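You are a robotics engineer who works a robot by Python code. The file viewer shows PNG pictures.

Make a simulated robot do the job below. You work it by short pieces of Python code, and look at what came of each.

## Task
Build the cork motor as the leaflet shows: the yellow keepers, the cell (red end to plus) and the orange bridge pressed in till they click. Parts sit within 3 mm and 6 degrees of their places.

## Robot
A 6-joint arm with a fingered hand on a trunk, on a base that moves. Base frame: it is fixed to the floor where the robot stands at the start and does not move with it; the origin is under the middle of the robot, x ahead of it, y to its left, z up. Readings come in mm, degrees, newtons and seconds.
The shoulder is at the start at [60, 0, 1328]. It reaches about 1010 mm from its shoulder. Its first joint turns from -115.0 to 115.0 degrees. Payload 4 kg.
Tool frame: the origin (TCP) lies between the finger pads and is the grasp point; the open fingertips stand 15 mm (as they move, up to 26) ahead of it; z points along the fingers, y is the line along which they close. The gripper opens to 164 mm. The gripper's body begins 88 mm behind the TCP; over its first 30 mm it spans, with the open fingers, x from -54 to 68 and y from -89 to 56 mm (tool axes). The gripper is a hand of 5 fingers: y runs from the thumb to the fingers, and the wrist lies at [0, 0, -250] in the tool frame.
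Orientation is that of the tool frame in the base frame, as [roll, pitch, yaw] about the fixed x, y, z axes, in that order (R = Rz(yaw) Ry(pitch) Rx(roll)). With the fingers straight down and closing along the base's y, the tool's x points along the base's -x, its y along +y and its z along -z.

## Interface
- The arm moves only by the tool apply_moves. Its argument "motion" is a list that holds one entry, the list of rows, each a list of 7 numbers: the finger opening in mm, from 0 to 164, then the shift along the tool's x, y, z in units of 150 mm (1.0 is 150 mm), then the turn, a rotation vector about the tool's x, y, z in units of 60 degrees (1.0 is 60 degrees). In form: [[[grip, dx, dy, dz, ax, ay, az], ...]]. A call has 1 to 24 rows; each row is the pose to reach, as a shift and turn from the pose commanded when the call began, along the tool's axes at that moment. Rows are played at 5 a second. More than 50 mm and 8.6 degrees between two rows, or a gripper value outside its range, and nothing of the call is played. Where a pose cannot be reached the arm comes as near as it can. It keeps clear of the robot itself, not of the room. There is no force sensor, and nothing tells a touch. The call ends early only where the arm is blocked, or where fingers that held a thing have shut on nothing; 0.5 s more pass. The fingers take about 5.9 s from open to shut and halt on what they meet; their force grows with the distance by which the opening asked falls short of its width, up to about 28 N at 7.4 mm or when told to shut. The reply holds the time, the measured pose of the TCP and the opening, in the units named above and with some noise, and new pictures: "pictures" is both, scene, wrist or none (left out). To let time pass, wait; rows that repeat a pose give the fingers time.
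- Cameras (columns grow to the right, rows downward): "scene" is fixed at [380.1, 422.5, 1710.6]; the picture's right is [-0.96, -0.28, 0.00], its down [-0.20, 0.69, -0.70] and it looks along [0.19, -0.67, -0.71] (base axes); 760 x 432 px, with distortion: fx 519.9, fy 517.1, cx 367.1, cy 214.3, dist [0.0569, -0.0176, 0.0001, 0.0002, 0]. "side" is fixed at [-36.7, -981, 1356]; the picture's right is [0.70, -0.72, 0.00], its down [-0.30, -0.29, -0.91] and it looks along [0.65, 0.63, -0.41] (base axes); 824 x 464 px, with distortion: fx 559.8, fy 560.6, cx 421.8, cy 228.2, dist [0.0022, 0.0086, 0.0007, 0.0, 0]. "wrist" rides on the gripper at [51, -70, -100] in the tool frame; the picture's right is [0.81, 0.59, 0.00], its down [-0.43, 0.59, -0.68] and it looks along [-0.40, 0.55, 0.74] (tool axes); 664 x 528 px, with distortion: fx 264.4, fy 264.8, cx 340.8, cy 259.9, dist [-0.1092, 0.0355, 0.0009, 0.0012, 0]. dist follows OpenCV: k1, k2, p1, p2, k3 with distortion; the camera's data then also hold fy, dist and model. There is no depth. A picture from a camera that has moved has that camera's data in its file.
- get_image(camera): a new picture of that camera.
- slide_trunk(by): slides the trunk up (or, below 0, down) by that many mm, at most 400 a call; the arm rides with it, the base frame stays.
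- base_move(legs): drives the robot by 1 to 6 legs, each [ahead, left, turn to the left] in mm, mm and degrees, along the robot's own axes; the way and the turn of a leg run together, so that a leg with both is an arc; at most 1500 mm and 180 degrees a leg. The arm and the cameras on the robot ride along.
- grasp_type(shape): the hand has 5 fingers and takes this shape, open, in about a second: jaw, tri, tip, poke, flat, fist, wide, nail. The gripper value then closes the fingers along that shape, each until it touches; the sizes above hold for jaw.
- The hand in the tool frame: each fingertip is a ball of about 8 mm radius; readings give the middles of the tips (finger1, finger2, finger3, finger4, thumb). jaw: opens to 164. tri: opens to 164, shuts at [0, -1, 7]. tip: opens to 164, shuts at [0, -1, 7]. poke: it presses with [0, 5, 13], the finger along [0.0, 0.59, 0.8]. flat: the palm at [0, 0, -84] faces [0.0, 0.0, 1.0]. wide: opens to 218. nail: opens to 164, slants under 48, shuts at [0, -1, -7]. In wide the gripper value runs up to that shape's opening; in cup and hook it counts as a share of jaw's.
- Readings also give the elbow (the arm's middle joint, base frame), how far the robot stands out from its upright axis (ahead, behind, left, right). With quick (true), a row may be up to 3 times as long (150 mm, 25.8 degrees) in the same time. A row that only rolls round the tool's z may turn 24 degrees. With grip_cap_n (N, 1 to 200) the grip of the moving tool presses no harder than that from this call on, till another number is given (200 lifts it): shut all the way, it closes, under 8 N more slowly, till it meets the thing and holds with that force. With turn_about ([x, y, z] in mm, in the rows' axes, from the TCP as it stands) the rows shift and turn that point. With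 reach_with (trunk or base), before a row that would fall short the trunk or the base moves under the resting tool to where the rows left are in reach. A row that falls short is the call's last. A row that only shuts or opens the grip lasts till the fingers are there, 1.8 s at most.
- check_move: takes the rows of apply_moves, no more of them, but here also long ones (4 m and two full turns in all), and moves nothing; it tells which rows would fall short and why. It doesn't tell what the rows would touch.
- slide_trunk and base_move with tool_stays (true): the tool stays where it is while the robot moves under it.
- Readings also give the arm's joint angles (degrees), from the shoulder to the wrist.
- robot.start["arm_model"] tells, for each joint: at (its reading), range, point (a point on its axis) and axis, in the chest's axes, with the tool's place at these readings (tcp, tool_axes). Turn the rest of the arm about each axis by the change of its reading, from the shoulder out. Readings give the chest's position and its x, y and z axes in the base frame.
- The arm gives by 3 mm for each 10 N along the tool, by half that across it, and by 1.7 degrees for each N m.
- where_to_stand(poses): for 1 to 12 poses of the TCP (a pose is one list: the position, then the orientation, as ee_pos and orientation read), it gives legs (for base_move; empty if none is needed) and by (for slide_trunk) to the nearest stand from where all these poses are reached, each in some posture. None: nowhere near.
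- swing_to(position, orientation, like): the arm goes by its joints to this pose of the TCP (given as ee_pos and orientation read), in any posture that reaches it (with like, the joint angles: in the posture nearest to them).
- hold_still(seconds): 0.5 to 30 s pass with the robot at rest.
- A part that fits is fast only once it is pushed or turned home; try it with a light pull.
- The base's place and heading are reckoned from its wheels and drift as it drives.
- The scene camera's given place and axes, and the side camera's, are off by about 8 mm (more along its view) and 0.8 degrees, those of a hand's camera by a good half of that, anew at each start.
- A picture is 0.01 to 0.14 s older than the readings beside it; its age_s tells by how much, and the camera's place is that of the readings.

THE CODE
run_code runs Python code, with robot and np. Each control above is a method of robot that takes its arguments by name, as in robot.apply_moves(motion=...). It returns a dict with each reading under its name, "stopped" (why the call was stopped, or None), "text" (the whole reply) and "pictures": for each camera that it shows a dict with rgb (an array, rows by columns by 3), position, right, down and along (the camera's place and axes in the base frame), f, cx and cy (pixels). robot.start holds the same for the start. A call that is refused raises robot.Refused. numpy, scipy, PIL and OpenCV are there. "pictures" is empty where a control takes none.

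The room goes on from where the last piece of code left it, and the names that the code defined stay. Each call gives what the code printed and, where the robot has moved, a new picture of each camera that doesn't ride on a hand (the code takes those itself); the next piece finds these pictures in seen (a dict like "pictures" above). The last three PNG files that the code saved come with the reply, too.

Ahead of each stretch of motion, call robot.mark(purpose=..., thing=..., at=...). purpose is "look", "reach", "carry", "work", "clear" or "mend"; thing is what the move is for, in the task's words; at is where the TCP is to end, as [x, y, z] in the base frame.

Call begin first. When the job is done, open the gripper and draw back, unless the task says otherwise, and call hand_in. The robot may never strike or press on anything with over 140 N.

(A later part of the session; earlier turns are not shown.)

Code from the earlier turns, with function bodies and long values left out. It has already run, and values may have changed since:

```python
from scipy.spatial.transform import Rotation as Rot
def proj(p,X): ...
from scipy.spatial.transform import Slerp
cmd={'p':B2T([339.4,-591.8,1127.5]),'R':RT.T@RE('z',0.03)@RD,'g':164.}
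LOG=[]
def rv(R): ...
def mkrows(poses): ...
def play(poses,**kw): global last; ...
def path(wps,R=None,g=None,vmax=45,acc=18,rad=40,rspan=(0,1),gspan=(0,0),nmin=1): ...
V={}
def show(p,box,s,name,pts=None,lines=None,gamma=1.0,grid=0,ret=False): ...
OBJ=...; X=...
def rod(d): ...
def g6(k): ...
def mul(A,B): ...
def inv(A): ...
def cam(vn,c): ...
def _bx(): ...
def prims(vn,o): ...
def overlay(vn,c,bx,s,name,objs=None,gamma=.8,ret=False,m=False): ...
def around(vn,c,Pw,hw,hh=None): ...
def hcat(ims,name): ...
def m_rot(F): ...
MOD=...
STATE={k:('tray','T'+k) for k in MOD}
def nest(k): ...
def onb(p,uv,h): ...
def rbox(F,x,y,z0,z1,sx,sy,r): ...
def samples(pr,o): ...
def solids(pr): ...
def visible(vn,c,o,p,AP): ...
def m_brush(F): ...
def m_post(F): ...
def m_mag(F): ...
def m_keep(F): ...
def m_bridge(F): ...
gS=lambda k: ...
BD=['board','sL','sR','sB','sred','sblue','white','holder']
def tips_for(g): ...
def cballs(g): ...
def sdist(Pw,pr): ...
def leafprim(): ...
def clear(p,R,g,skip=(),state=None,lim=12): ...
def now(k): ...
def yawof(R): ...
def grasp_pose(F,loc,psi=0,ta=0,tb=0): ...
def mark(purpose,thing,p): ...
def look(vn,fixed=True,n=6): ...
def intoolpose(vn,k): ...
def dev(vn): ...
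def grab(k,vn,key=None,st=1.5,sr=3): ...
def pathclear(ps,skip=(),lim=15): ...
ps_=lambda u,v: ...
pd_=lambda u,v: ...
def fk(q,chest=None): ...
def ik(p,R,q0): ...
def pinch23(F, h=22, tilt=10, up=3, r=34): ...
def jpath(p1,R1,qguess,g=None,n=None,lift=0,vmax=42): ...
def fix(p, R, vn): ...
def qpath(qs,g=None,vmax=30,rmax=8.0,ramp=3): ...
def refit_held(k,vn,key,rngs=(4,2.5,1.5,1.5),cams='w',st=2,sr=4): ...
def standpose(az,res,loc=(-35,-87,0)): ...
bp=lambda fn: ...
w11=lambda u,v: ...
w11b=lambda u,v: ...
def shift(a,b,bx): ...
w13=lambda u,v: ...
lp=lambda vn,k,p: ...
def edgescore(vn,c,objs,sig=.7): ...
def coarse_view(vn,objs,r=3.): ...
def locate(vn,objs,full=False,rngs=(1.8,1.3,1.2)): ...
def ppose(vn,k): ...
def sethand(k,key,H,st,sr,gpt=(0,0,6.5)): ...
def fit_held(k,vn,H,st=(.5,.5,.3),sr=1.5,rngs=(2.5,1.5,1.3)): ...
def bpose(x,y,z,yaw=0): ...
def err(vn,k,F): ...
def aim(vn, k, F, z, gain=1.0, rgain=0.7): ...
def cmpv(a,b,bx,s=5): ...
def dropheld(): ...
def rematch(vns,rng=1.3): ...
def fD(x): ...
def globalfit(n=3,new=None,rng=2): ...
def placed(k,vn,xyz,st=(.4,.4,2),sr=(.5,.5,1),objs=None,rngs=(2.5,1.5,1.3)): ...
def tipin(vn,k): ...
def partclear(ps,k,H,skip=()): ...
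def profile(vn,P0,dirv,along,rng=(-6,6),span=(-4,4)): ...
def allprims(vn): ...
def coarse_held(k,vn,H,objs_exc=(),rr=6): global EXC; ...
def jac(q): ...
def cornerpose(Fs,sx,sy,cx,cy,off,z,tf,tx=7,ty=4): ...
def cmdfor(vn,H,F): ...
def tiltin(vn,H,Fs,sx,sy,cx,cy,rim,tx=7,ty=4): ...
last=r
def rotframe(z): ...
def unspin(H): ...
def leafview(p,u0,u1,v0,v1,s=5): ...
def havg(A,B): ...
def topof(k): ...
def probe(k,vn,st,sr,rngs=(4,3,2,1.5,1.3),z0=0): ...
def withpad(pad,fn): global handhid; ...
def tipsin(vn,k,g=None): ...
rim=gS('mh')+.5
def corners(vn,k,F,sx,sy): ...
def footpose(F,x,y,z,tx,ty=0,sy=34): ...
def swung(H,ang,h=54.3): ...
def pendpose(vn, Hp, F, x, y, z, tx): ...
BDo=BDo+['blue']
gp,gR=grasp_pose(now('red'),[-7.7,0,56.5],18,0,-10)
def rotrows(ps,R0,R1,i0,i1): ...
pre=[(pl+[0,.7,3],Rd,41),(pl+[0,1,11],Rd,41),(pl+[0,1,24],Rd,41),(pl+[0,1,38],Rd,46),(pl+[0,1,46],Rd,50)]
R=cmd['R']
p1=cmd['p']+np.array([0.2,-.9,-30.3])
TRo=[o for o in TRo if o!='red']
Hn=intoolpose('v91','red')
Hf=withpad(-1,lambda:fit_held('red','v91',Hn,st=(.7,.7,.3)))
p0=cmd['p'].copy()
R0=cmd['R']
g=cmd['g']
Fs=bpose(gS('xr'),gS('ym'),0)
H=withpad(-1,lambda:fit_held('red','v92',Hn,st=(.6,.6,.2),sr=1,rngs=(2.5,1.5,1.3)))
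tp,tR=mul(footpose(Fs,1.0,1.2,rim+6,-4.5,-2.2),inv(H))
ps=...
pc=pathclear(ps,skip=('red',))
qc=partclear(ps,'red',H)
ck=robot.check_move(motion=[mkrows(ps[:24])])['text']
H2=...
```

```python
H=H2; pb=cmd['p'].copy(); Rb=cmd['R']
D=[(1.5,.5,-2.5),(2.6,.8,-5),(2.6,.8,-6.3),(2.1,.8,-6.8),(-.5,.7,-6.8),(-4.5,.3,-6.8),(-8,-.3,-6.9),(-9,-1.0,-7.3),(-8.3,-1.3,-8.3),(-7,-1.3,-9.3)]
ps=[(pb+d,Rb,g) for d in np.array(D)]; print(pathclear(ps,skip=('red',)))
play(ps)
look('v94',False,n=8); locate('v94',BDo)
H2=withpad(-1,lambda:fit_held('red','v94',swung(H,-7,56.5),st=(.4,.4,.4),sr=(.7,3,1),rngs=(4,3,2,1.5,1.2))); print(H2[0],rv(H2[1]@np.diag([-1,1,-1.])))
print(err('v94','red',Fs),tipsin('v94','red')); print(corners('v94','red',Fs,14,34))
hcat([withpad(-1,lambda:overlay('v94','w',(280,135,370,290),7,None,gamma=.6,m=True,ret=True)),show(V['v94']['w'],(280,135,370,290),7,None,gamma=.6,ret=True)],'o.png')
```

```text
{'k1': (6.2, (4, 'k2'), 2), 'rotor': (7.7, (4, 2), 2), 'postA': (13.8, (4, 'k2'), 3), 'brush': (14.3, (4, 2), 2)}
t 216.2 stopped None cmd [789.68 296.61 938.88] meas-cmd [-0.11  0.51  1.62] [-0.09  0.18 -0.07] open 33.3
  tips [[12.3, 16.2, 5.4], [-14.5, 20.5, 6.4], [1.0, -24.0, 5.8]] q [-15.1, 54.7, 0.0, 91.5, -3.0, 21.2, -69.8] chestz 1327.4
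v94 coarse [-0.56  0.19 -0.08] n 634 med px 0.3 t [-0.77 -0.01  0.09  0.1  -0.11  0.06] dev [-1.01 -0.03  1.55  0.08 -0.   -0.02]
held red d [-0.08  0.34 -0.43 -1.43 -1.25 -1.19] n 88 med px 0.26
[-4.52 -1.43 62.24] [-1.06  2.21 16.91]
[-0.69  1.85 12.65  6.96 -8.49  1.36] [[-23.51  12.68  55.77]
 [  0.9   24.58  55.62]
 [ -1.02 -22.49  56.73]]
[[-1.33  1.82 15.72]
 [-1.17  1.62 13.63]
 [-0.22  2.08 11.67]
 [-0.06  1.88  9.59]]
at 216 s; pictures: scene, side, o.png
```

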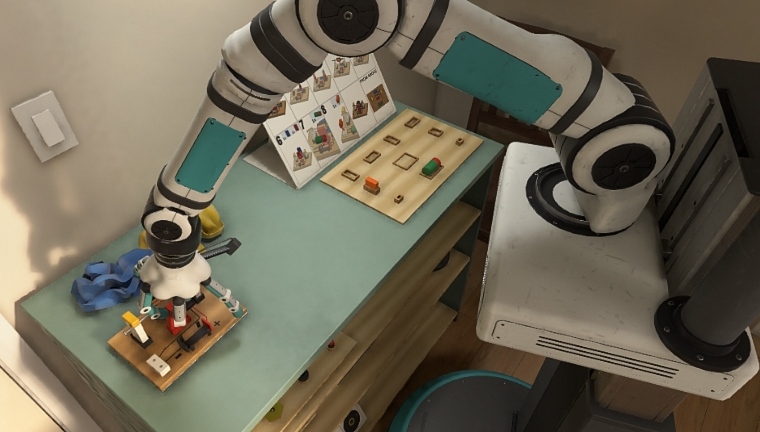

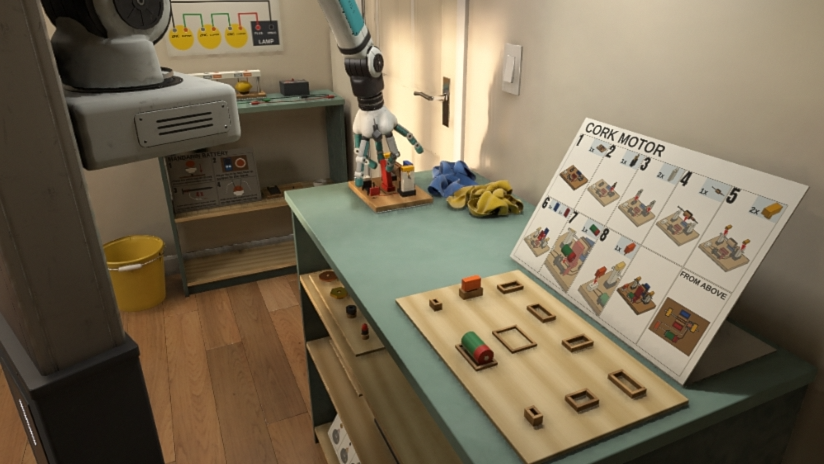

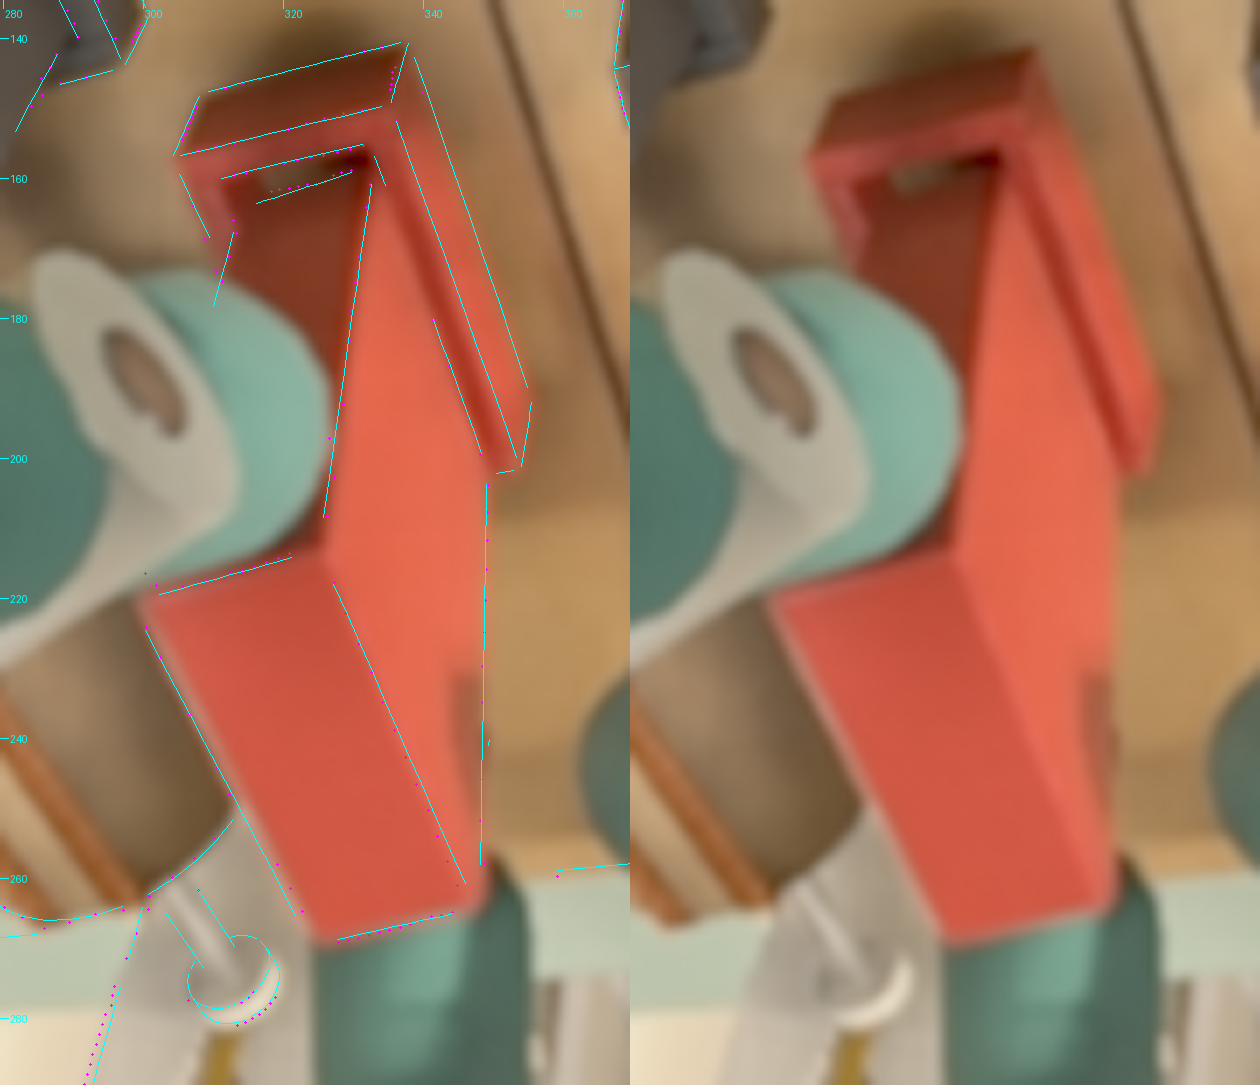

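```python
def about(p,R,c,d):
    dR=rod(d); return c+dR@(p-c),dR@R
Pm=ppose('v94','red'); c=Pm[0]-dev('v94')[:3]
pa,Ra=about(cmd['p'],cmd['R'],c,[0,0,-1.1])
play([(cmd['p']+[0,0,1.8],cmd['R'],g),(pa+[0,-.8,2.0],Ra,g)])
look('v95',False,n=8); locate('v95',BDo)
H3=withpad(-1,lambda:fit_held('red','v95',havg(H2,swung(H,-8,56.5)),st=(.4,.4,.3),sr=(1,2,1),rngs=(3,2,1.5,1.2))); print(H3[0],rv(H3[1]@np.diag([-1,1,-1.])))
print(err('v95','red',Fs),tipsin('v95','red')); print(corners('v95','red',Fs,14,34))
hcat([withpad(-1,lambda:overlay('v95','w',(280,135,370,290),7,None,gamma=.6,m=True,ret=True)),show(V['v95']['w'],(280,135,370,290),7,None,gamma=.6,ret=True),cmpv('v94','v95',(280,135,370,290),7)],'o.png')
```

```text
t 217.1 stopped None cmd [789.55 296.13 940.88] meas-cmd [-0.31 -0.73  1.52] [-0.06  0.09  0.03] open 33.1
  tips [[12.3, 16.2, 5.4], [-14.5, 19.3, 5.7], [-0.2, -24.8, 6.1]] q [-15.2, 54.5, 0.0, 91.5, -3.7, 21.4, -68.1] chestz 1327.3
v95 coarse [-0.87  0.11 -0.36] n 693 med px 0.28 t [-0.84  0.12 -0.43  0.09 -0.11  0.05] dev [-1.01  0.12  0.46  0.01  0.03  0.1 ]
held red d [ 0.05 -0.22 -0.08 -0.76 -0.24 -0.19] n 82 med px 0.29
[-4.5  -1.95 62.42] [-0.98  2.1  17.31]
[-0.56  0.68 13.34  6.79 -8.61 -0.03] [[-23.62  12.97  56.  ]
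 [  1.04  23.9   56.53]
 [  0.51 -22.46  56.63]]
[[-0.78  0.49 16.39]
 [-0.62  0.62 14.3 ]
 [-0.5   0.73 12.38]
 [-0.34  0.86 10.29]]
at 217 s; pictures: scene, side, o.png
```

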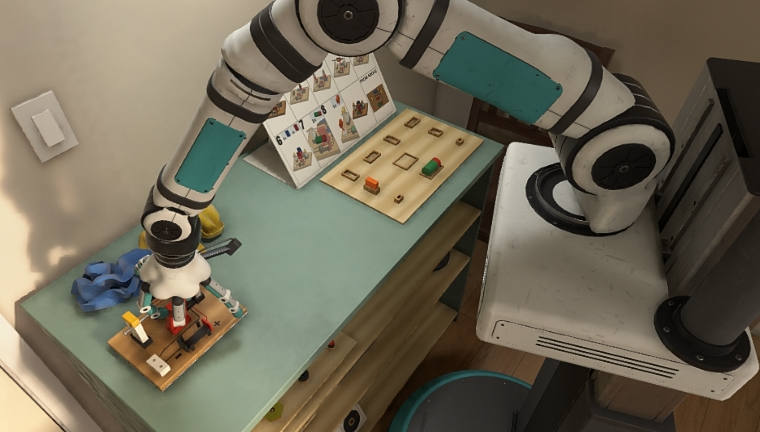

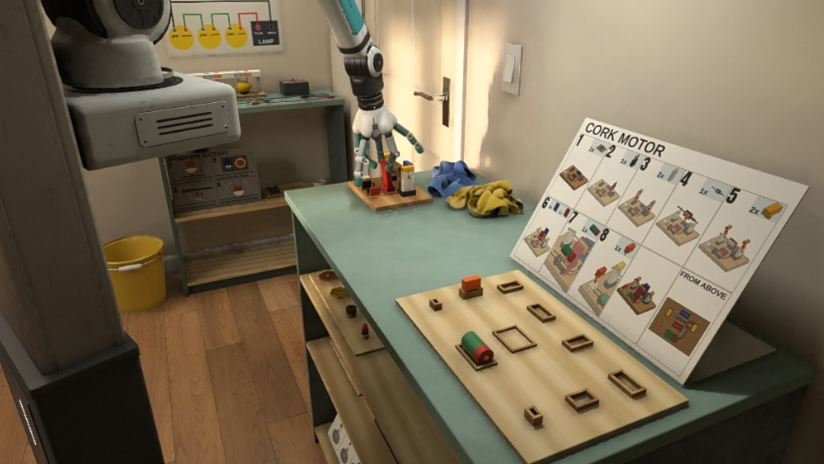

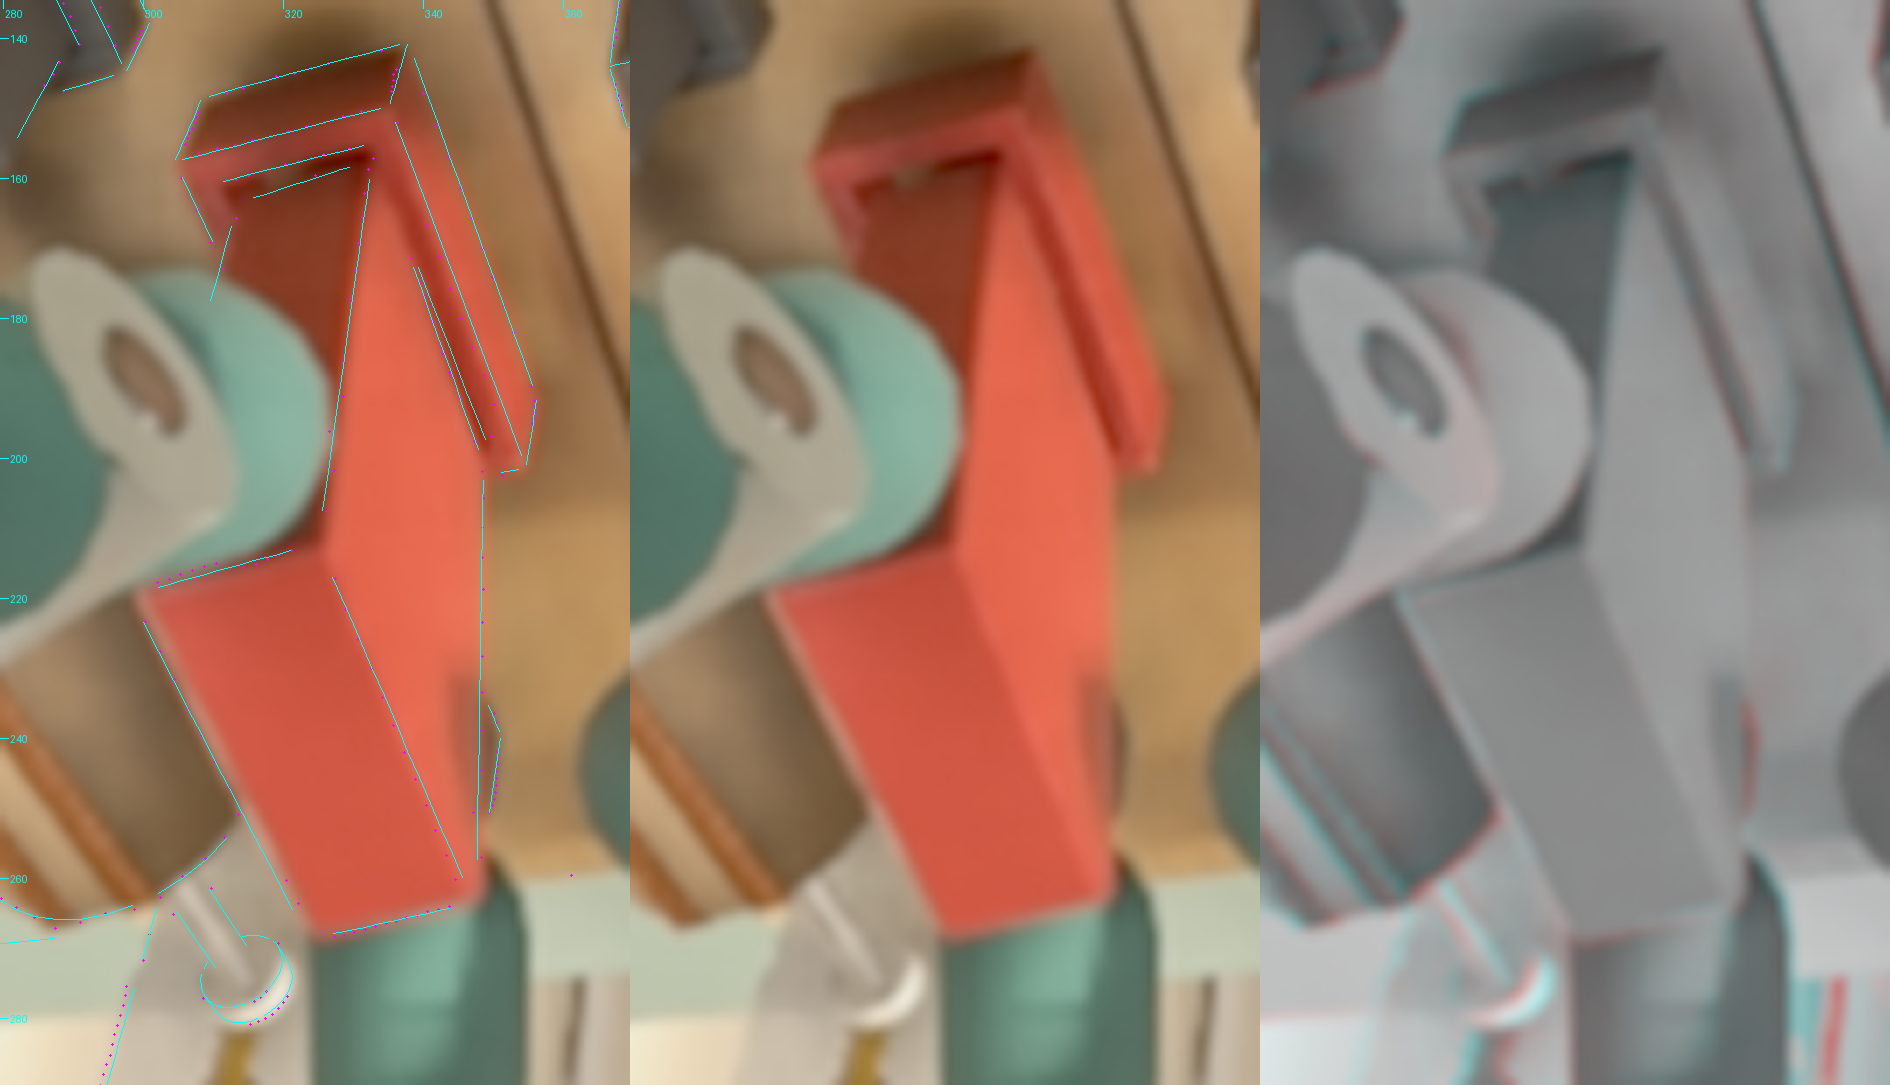

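```python
pb=cmd['p'].copy(); Rb=cmd['R']; Pm=ppose('v95','red'); c=Pm[0]+Pm[1]@[0,-17,0]-dev('v95')[:3]
ps=[]
for d,a in[((0,-1.0,-.1),0),((0,-1.6,-.8),0),((.5,-1.7,-1.8),-.3),((1.2,-1.7,-2.8),-1),((2.2,-1.6,-3.8),-2)]:
    p,Rr=about(pb,Rb,c,[a,0,0]); ps.append((p+d,Rr,g))
print(pathclear(ps,skip=('red',)))
play(ps)
look('v96',False,n=8); locate('v96',BDo)
H4=withpad(-1,lambda:fit_held('red','v96',swung(H3,2.4,56.5),st=(.3,.3,.4),sr=(.5,2,.7),rngs=(3,2,1.5,1.2))); print(H4[0],rv(H4[1]@np.diag([-1,1,-1.])))
print(err('v96','red',Fs),tipsin('v96','red')); print(corners('v96','red',Fs,14,34))
hcat([withpad(-1,lambda:overlay('v96','w',(280,135,370,290),6,None,gamma=.6,m=True,ret=True)),show(V['v96']['w'],(280,135,370,290),6,None,gamma=.6,ret=True),cmpv('v95','v96',(280,135,370,290),6)],'o.png')
```

```text
{'k1': (8.4, (4, 'k2'), 4), 'postA': (13.4, (4, 'k2'), 4), 'rotor': (12.9, (2, 2), 4)}
t 218.3 stopped None cmd [791.75 296.68 936.67] meas-cmd [ 0.41 -0.54  1.23] [0.18 0.19 0.08] open 32.9
  tips [[12.3, 16.2, 5.4], [-13.8, 19.4, 6.4], [0.0, -23.4, 6.1]] q [-15.7, 55.6, 0.0, 89.9, -7.2, 23.1, -64.8] chestz 1327.3
v96 coarse [-0.84  0.29 -0.13] n 634 med px 0.3 t [-1.15  0.05  0.23 -0.   -0.15  0.03] dev [-0.85 -0.    0.53  0.21  0.04  0.1 ]
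held red d [ 0.16 -0.06  0.01 -0.06 -0.61 -0.02] n 73 med px 0.32
[-2.68 -1.26 62.26] [-1.49  3.88 17.26]
[-0.16 -0.65  8.83  5.22 -6.78  0.25] [[-23.44  13.09  55.15]
 [  0.55  23.89  55.67]
 [  0.03 -21.07  56.63]]
[[-0.38 -0.73 11.2 ]
 [-0.28 -0.71  9.55]
 [-0.05 -0.59  8.12]
 [ 0.05 -0.57  6.47]]
at 218 s; pictures: scene, side, o.png
```

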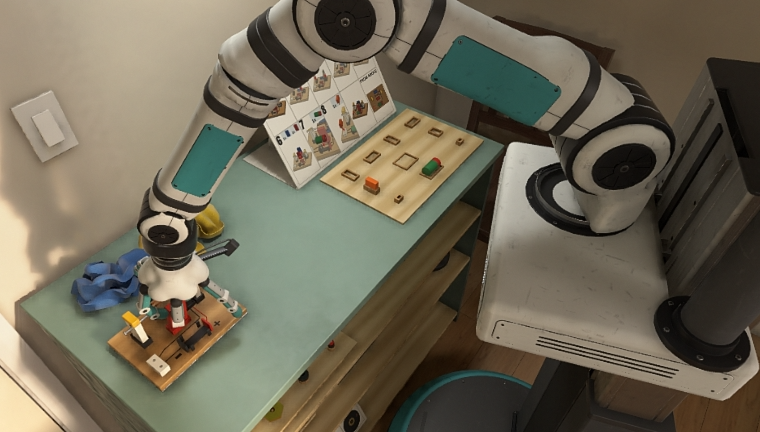

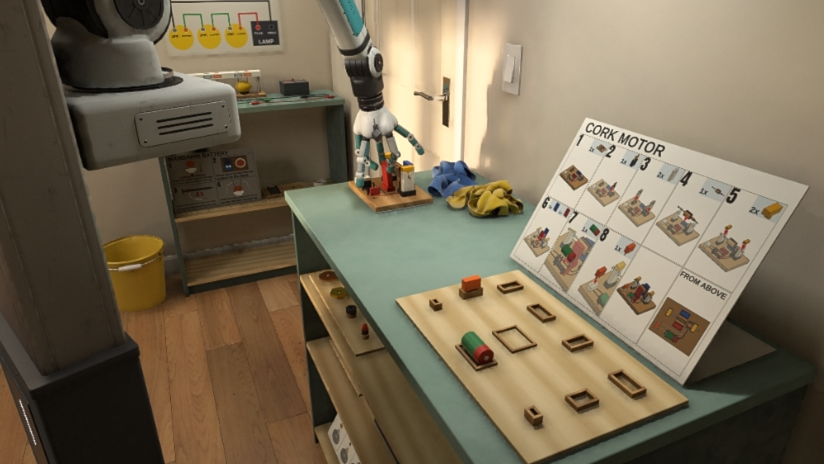

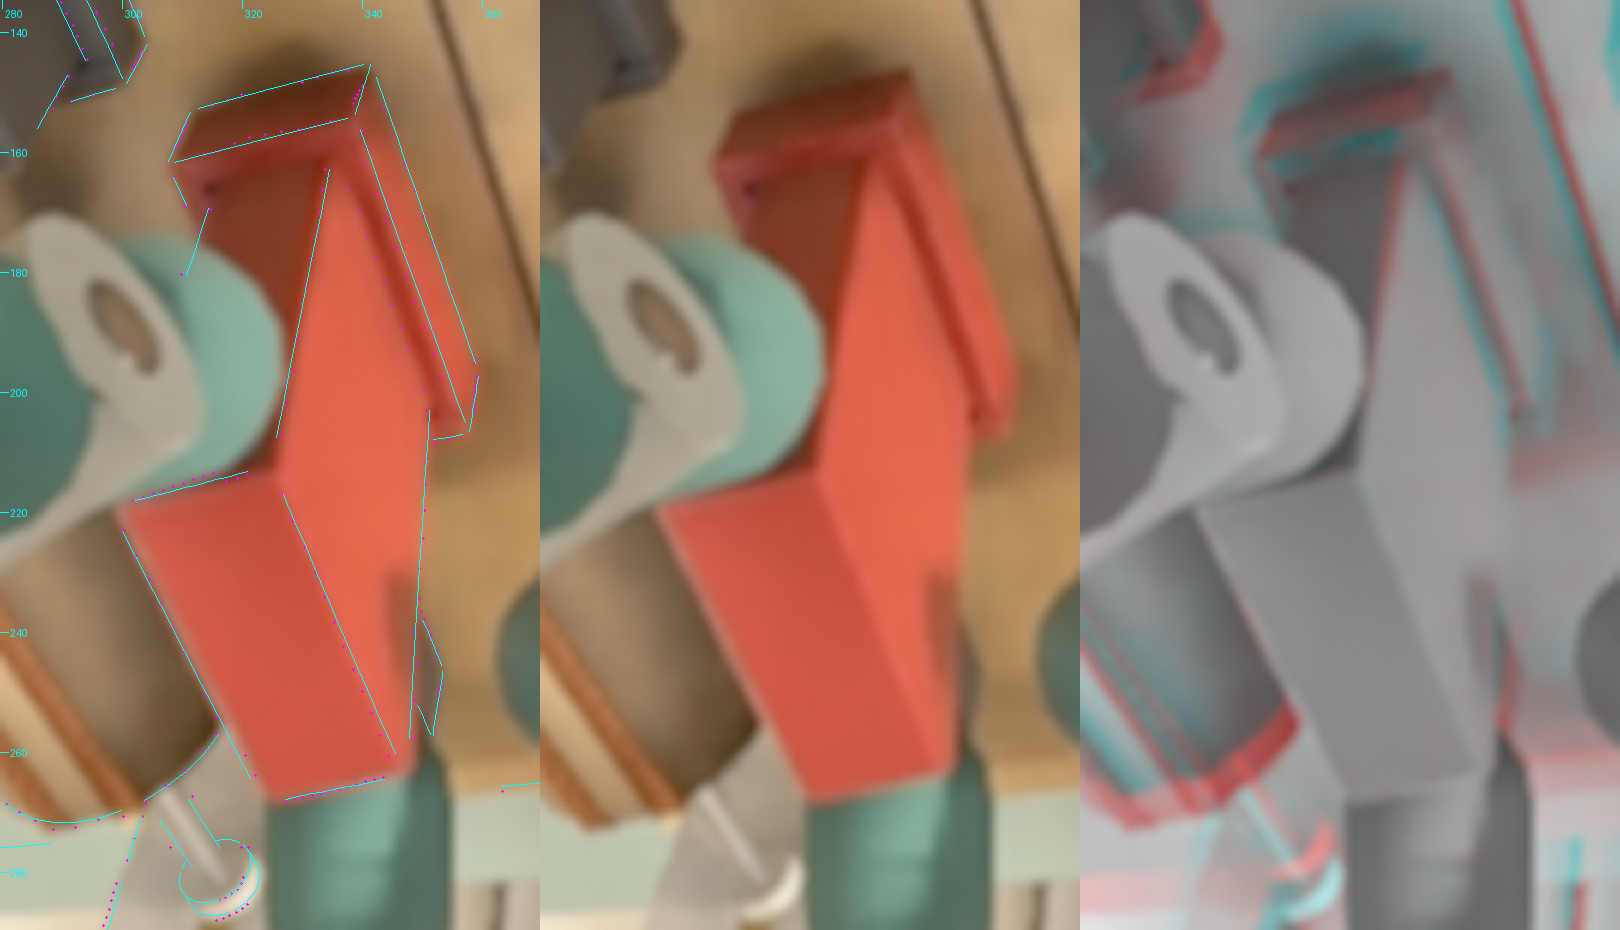

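```python
Hp=havg(swung(H,.5,56.5),swung(H4,6.8,56.5))
pe,Re=cmdfor('v96',Hp,mul(Fs,(np.array([0,0,1.4]),np.eye(3)))); print(pe-cmd['p'],rv(Re@cmd['R'].T))
sl=Slerp([0,1],Rot.from_matrix([cmd['R'],Re])); d=pe-cmd['p']
ps=[(cmd['p']+d*[u,u,w],sl(u).as_matrix(),g) for u,w in((.25,.13),(.55,.3),(.8,.5),(.97,.72),(1,.9),(1,1))]
print(pathclear(ps,skip=('red',)))
play(ps)
look('v97',False,n=8); locate('v97',BDo)
H5=withpad(-1,lambda:fit_held('red','v97',Hp,st=(.3,.3,.6),sr=(.5,1,.7),rngs=(3,2,1.5,1.2))); print(H5[0],rv(H5[1]@np.diag([-1,1,-1.])))
print(err('v97','red',Fs),tipsin('v97','red'))
hcat([withpad(-1,lambda:overlay('v97','w',(280,135,380,290),6,None,gamma=.6,m=True,ret=True)),cmpv('v93','v97',(280,135,380,290),6)],'o.png')
```

```text
[ 6.78  6.08 -6.67] [-4.34  0.11  0.01]
{'postA': (12.8, (4, 'k2'), 5), 'k1': (8.2, (4, 'k2'), 0), 'k2': (6.8, (2, 'k2'), 4), 'rotor': (3.5, (2, 2), 5), 'brush': (11.8, (4, 2), 5), 'postB': (10.8, (2, 'k2'), 5)}
t 219.8 stopped None cmd [798.53 302.77 929.99] meas-cmd [0.95 1.29 1.31] [ 0.04 -0.37  0.09] open 33.0
  tips [[12.3, 16.2, 5.4], [-13.8, 19.4, 6.4], [0.0, -23.4, 6.1]] q [-17.4, 58.5, 0.0, 84.8, -14.5, 28.4, -57.6] chestz 1327.3
v97 coarse [-1.28 -0.7   0.44] n 639 med px 0.28 t [-1.24 -0.85  0.29  0.06  0.12  0.15] dev [-0.31  0.22  1.47  0.12 -0.22  0.2 ]
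held red d [ 0.16  0.27  0.21  0.29  0.87 -0.86] n 72 med px 0.31
[ 4.73 -0.19 61.74] [-1.08 11.48 16.85]
[-0.04 -0.23  2.05 -0.79  0.47  0.84] [[-22.99  12.9   52.97]
 [  0.76  23.53  56.88]
 [  0.01 -21.43  56.55]]
at 220 s; pictures: scene, side, o.png
```

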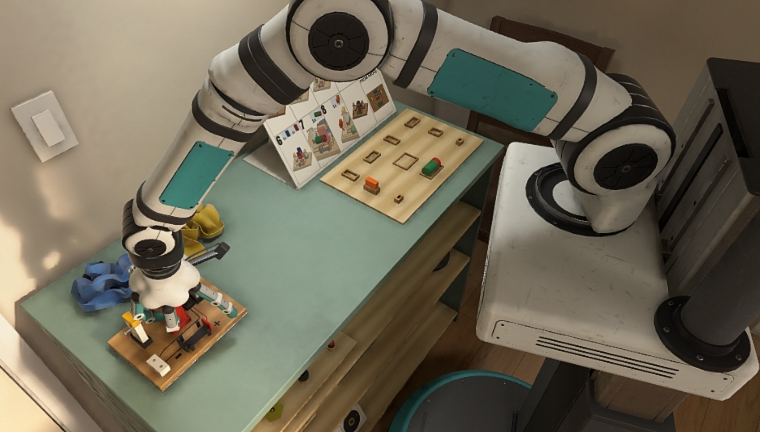

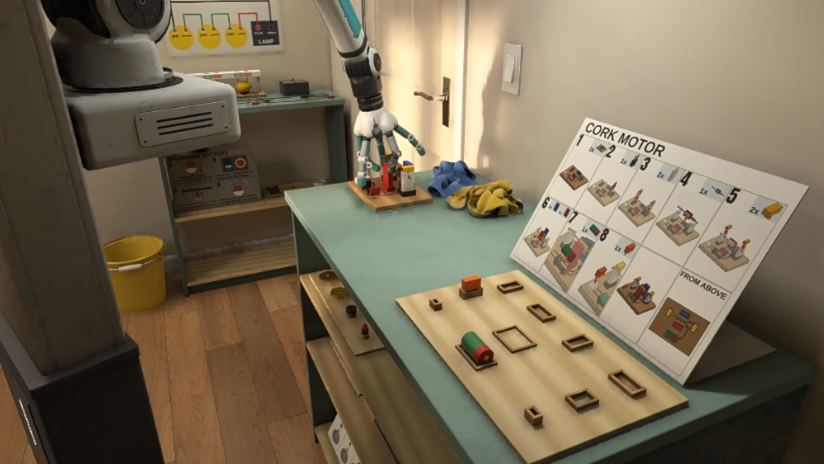

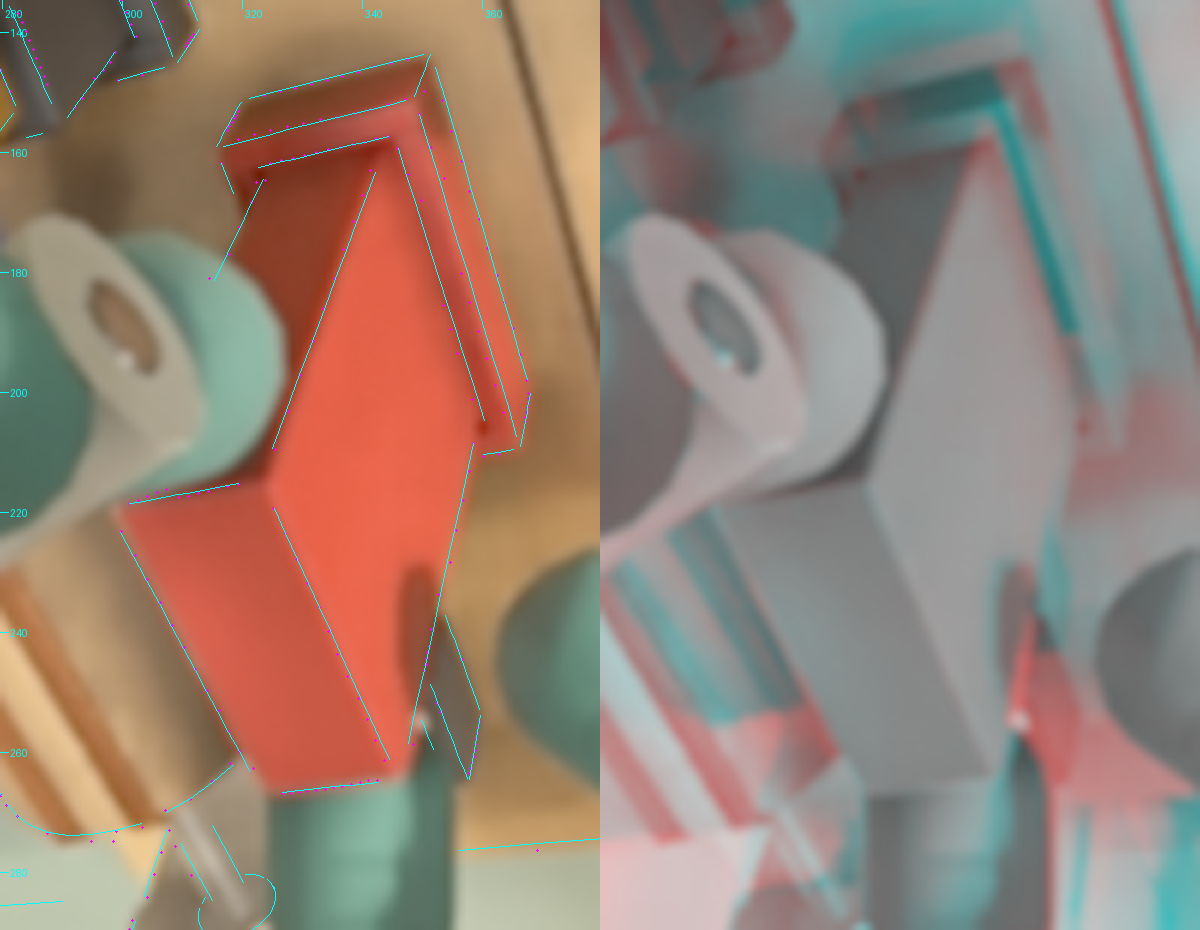

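```python
mark('clear','red magnet',cmd['p'])
play([(cmd['p'],cmd['R'],42)],grip_cap_n=4)
withpad(-1,lambda:placed('red','v98',(gS('xr'),gS('ym'),1.5),objs=BDo))
print(tipsin('v98','red')); BDo=BDo+['red']
overlay('v98','w',(200,40,560,330),3,'o.png',gamma=.6)
print({k:round(X[k],2) for k in X if k.startswith(('dC.','dK.','dcell.','Tcell.','dbridge.','Tbridge.'))}); print(list(OBJ))
V['_']={'state':STATE}
for o in OBJ:
    if o in BD and o not in('board',):
        for q in prims('_',o):
            if o[0] not in 's': print(o,q[0],mul(inv(g6('board')),(q[1],q[2]))[0],q[3])
del V['_']
print(MOD['cell']((np.zeros(3),np.eye(3))))
hcat([show(V[v]['w'],around(v,'w',bpose(-48.6,1,8)[0],60,70),5,None,gamma=.55,ret=True) for v in('v93','v98')],'o2.png')
```

```text
t 221.3 stopped None cmd [798.53 302.77 929.99] meas-cmd [1.36 1.34 0.61] [ 0.07 -0.47  0.09] open 41.7
  tips [[15.1, 23.1, 6.3], [-17.5, 23.5, 6.9], [0.1, -29.0, 7.4]] q [-17.4, 58.6, 0.0, 84.7, -14.5, 28.4, -57.6] chestz 1327.3
v98 coarse [-0.9  -0.14 -0.59] n 718 med px 0.3 t [-0.98 -0.37 -0.14  0.02  0.12  0.09] dev [-0.1   0.56  0.53  0.16 -0.28  0.18]
Bred x=-1.58(0.20) y=0.79(0.28) z=1.76(0.25) rx=0.40(0.19) ry=0.34(0.17) rz=0.93(0.19)
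[[-27.06  19.95  50.23]
 [  3.53  29.84  55.68]
 [  2.05 -25.51  55.41]]
{'dbridge.sx': np.float64(31.41), 'dbridge.sy': np.float64(12.93), 'dbridge.h': np.float64(19.54), 'dbridge.px': 9.5, 'dbridge.pr': 2.0, 'dbridge.pl': 11.0, 'dcell.r': np.float64(13.06), 'dcell.l': np.float64(48.45), 'dcell.red': np.float64(12.72), 'Tbridge.x': np.float64(-3.31), 'Tbridge.y': np.float64(150.26), 'Tbridge.z': np.float64(14.09), 'Tbridge.rx': 0.0, 'Tbridge.ry': 0.0, 'Tbridge.rz': np.float64(-0.06), 'Tcell.x': np.float64(-78.11), 'Tcell.y': np.float64(0.65), 'Tcell.z': np.float64(12.37), 'Tcell.rx': 0.0, 'Tcell.ry': 0.0, 'Tcell.rz': np.float64(0.32), 'dbridge.r': np.float64(1.35), 'dC.x': np.float64(-48.63), 'dC.y': np.float64(0.86), 'dC.gap': np.float64(51.9), 'dC.t': np.float64(3.54), 'dC.sx': np.float64(23.08), 'dC.h': np.float64(20.54), 'dK.x': np.float64(14.93), 'dK.y': np.float64(19.03), 'dK.sx': np.float64(2.66), 'dK.sy': np.float64(5.57), 'dK.h': np.float64(17.05)}
['brush', 'postA', 'postB', 'blue', 'red', 'k1', 'k2', 'bridge', 'cell', 'rotor', 'tray', 'nbrush', 'npostA', 'npostB', 'nblue', 'nred', 'nk1', 'nk2', 'nbridge', 'ncell', 'nrotor', 'board', 'sL', 'sR', 'sB', 'sred', 'sblue', 'white', 'holder', 'table', 'clips']
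white box [-42.53  76.14   6.96] [19.03  9.56  6.96]
holder box [-48.63 -26.86  10.27] [11.54  1.77 10.27]
holder box [-48.63  28.58  10.27] [11.54  1.77 10.27]
clips box [-63.55 -18.17   8.52] [1.33 2.78 8.52]
clips box [-63.55  19.88   8.52] [1.33 2.78 8.52]
clips box [-33.7  -18.17   8.52] [1.33 2.78 8.52]
clips box [-33.7   19.88   8.52] [1.33 2.78 8.52]
[('cyl', array([  0.  , -17.86,   0.  ]), array([[1., 0., 0.],
       [0., 1., 0.],
       [0., 0., 1.]]), array([13.06,  6.36, 13.06])), ('cyl', array([0.  , 6.36, 0.  ]), array([[1., 0., 0.],
       [0., 1., 0.],
       [0., 0., 1.]]), array([13.06, 17.86, 13.06]))]
at 221 s; pictures: scene, side, o.png, o2.png
```

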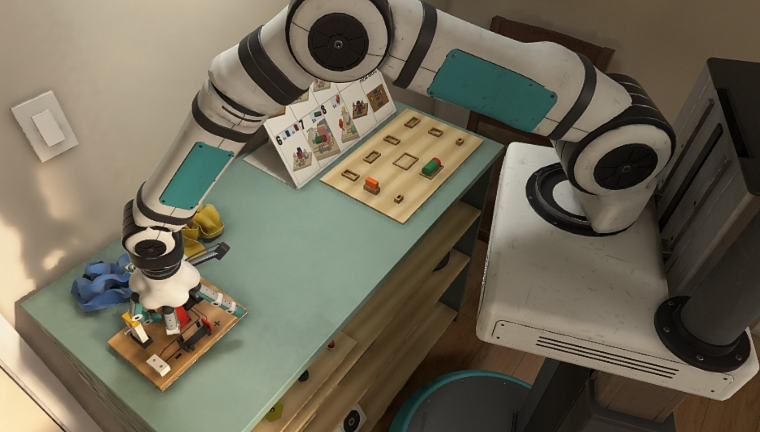

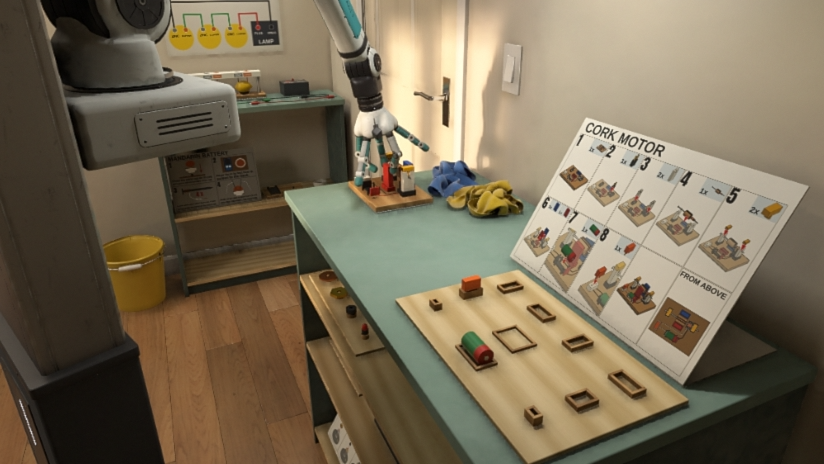

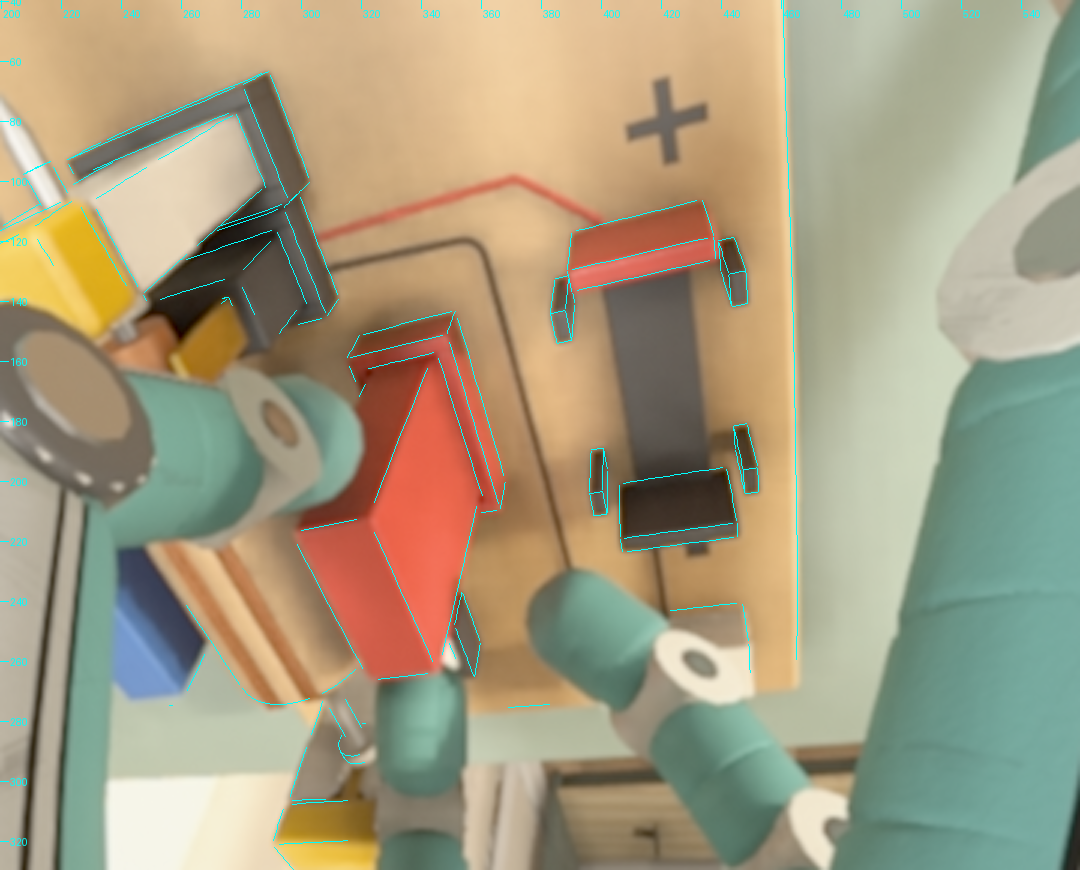

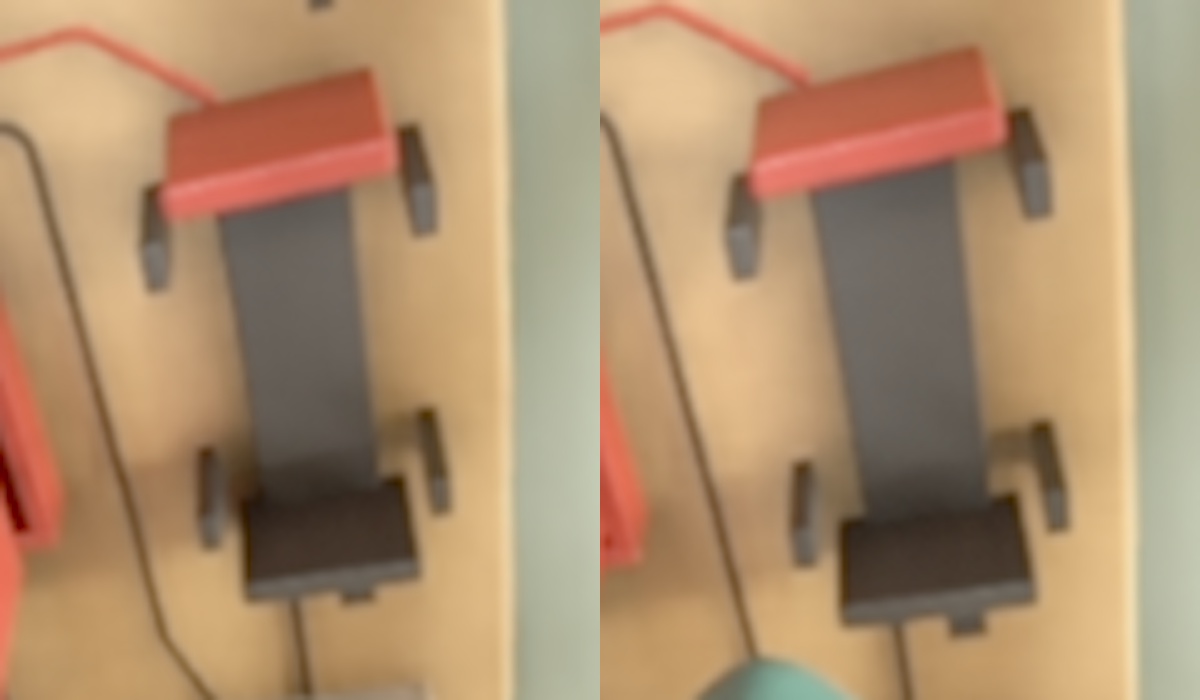

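```python
for c,r in LOG[73:]: print(r['t'],c['g'],r['fingertips'][0],r['fingertips'][3])
# strip height and cell's nub
ims=[]
for vn in ('v98','v77'):
    p=cam(vn,'w'); L=[]
    for z,col in((0,(0,255,255)),(3,(255,0,255))):
        F=bpose(X['dC.x'],X['dC.y'],z); Q=np.array([F[0]+F[1]@[a*8,b*25.95,0] for a,b in((1,1),(1,-1),(-1,-1),(-1,1),(1,1))]); L.append((proj(p,Q),col))
    ims.append(show(p,around(vn,'w',F[0]+[0,0,5],45,60),7,None,lines=L,gamma=.55,ret=True))
hcat(ims,'o.png')
Pc=now('cell'); cand=[]
for vn in V:
    if 'base' in V[vn]:
        p=cam(vn,'w'); d=Pc[0]-p['position']; Xc=d@p['R']
        if Xc[2]>0 and np.linalg.norm(d)<300:
            ok=visible(vn,'w','cell',p,[])[3]; cand.append((vn,round(float(np.linalg.norm(d))),int(ok.sum()),(-d).round()))
print(cand)
```

```text
160.3 10.5 [106.0, -35.6, -5.5] [-103.2, -32.2, -3.2]
166.5 10.5 [100.7, -32.8, -1.9] [-102.7, -33.5, -2.6]
167.9 10.5 [100.7, -32.8, -1.9] [-102.7, -33.5, -2.6]
168.6 10.5 [100.7, -32.8, -1.9] [-102.7, -33.5, -2.6]
170.3 10.5 [91.1, -29.3, 4.8] [-89.1, -29.9, 4.9]
171.6 10.5 [91.1, -29.3, 4.8] [-89.1, -29.9, 4.9]
172.5 10.5 [91.1, -29.3, 4.8] [-89.1, -29.9, 4.9]
174.0 28 [109.4, -35.2, -8.7] [-110.7, -35.6, -9.5]
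179.3 50.0 [112.0, -36.7, -10.8] [-112.0, -37.1, -10.9]
181.0 31.5 [102.6, -33.3, -1.4] [-106.2, -34.9, -3.9]
182.6 31.5 [104.9, -33.9, -4.1] [-98.3, -32.7, 0.1]
188.1 31.5 [104.9, -33.9, -4.1] [-97.9, -32.3, 1.7]
189.0 31.5 [104.9, -33.9, -4.1] [-97.9, -32.3, 1.7]
190.9 31.5 [104.9, -33.9, -4.1] [-97.9, -32.3, 1.7]
191.8 31.5 [104.9, -33.9, -4.1] [-97.9, -32.3, 1.7]
193.6 31.5 [104.9, -33.9, -4.1] [-97.9, -32.3, 1.7]
195.1 31.5 [104.9, -33.9, -4.1] [-97.9, -32.3, 1.7]
195.4 31.5 [104.9, -33.9, -4.1] [-97.9, -32.3, 1.7]
196.7 41 [105.8, -35.3, -4.6] [-101.9, -33.5, -2.1]
198.1 50 [113.1, -35.7, -11.2] [-112.9, -36.4, -11.7]
204.0 50.0 [113.1, -35.7, -11.2] [-112.9, -36.4, -11.7]
206.5 31.5 [104.8, -34.4, -4.4] [-104.8, -34.9, -3.9]
207.9 31.5 [98.0, -32.3, -0.4] [-98.3, -32.2, 1.3]
213.9 31.5 [97.3, -31.5, 0.9] [-99.5, -32.0, 0.3]
216.2 31.5 [97.3, -31.5, 0.9] [-96.7, -31.9, -0.2]
217.1 31.5 [98.6, -31.7, 0.1] [-96.7, -31.9, -0.2]
218.3 31.5 [98.2, -32.5, 1.6] [-96.7, -31.9, -0.2]
219.8 31.5 [98.2, -32.5, 1.6] [-96.7, -31.9, -0.2]
221.3 42 [109.3, -36.5, -8.5] [-109.9, -36.2, -7.7]
[('v2', 292, 97, array([  28., -207.,  204.])), ('v3', 234, 0, array([  16., -204.,  113.])), ('v4', 233, 0, array([  16., -203.,  113.])), ('v34', 234, 50, array([172.,  22., 157.])), ('v35', 230, 56, array([170.,  22., 154.])), ('v49', 147, 119, array([  6.,  55., 136.])), ('v50', 122, 105, array([  7.,  56., 108.])), ('v51', 121, 113, array([  6.,  56., 107.])), ('v52', 122, 119, array([  6.,  57., 108.])), ('v57', 240, 59, array([ 50., 203., 119.])), ('v58', 238, 13, array([ 51., 203., 113.])), ('v59', 252, 8, array([ 52., 203., 140.])), ('v70', 148, 0, array([ 44., -77., 117.])), ('v71', 145, 0, array([ 43., -78., 115.])), ('v78', 264, 0, array([175., 124., 155.])), ('v79', 264, 0, array([176.,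 123., 154.])), ('v80', 280, 0, array([177., 124., 178.])), ('v90', 294, 0, array([  96., -217.,  174.])), ('v91', 278, 0, array([  96., -218.,  143.])), ('v92', 292, 0, array([  96., -218.,  168.]))]
at 221 s; pictures: o.png
```

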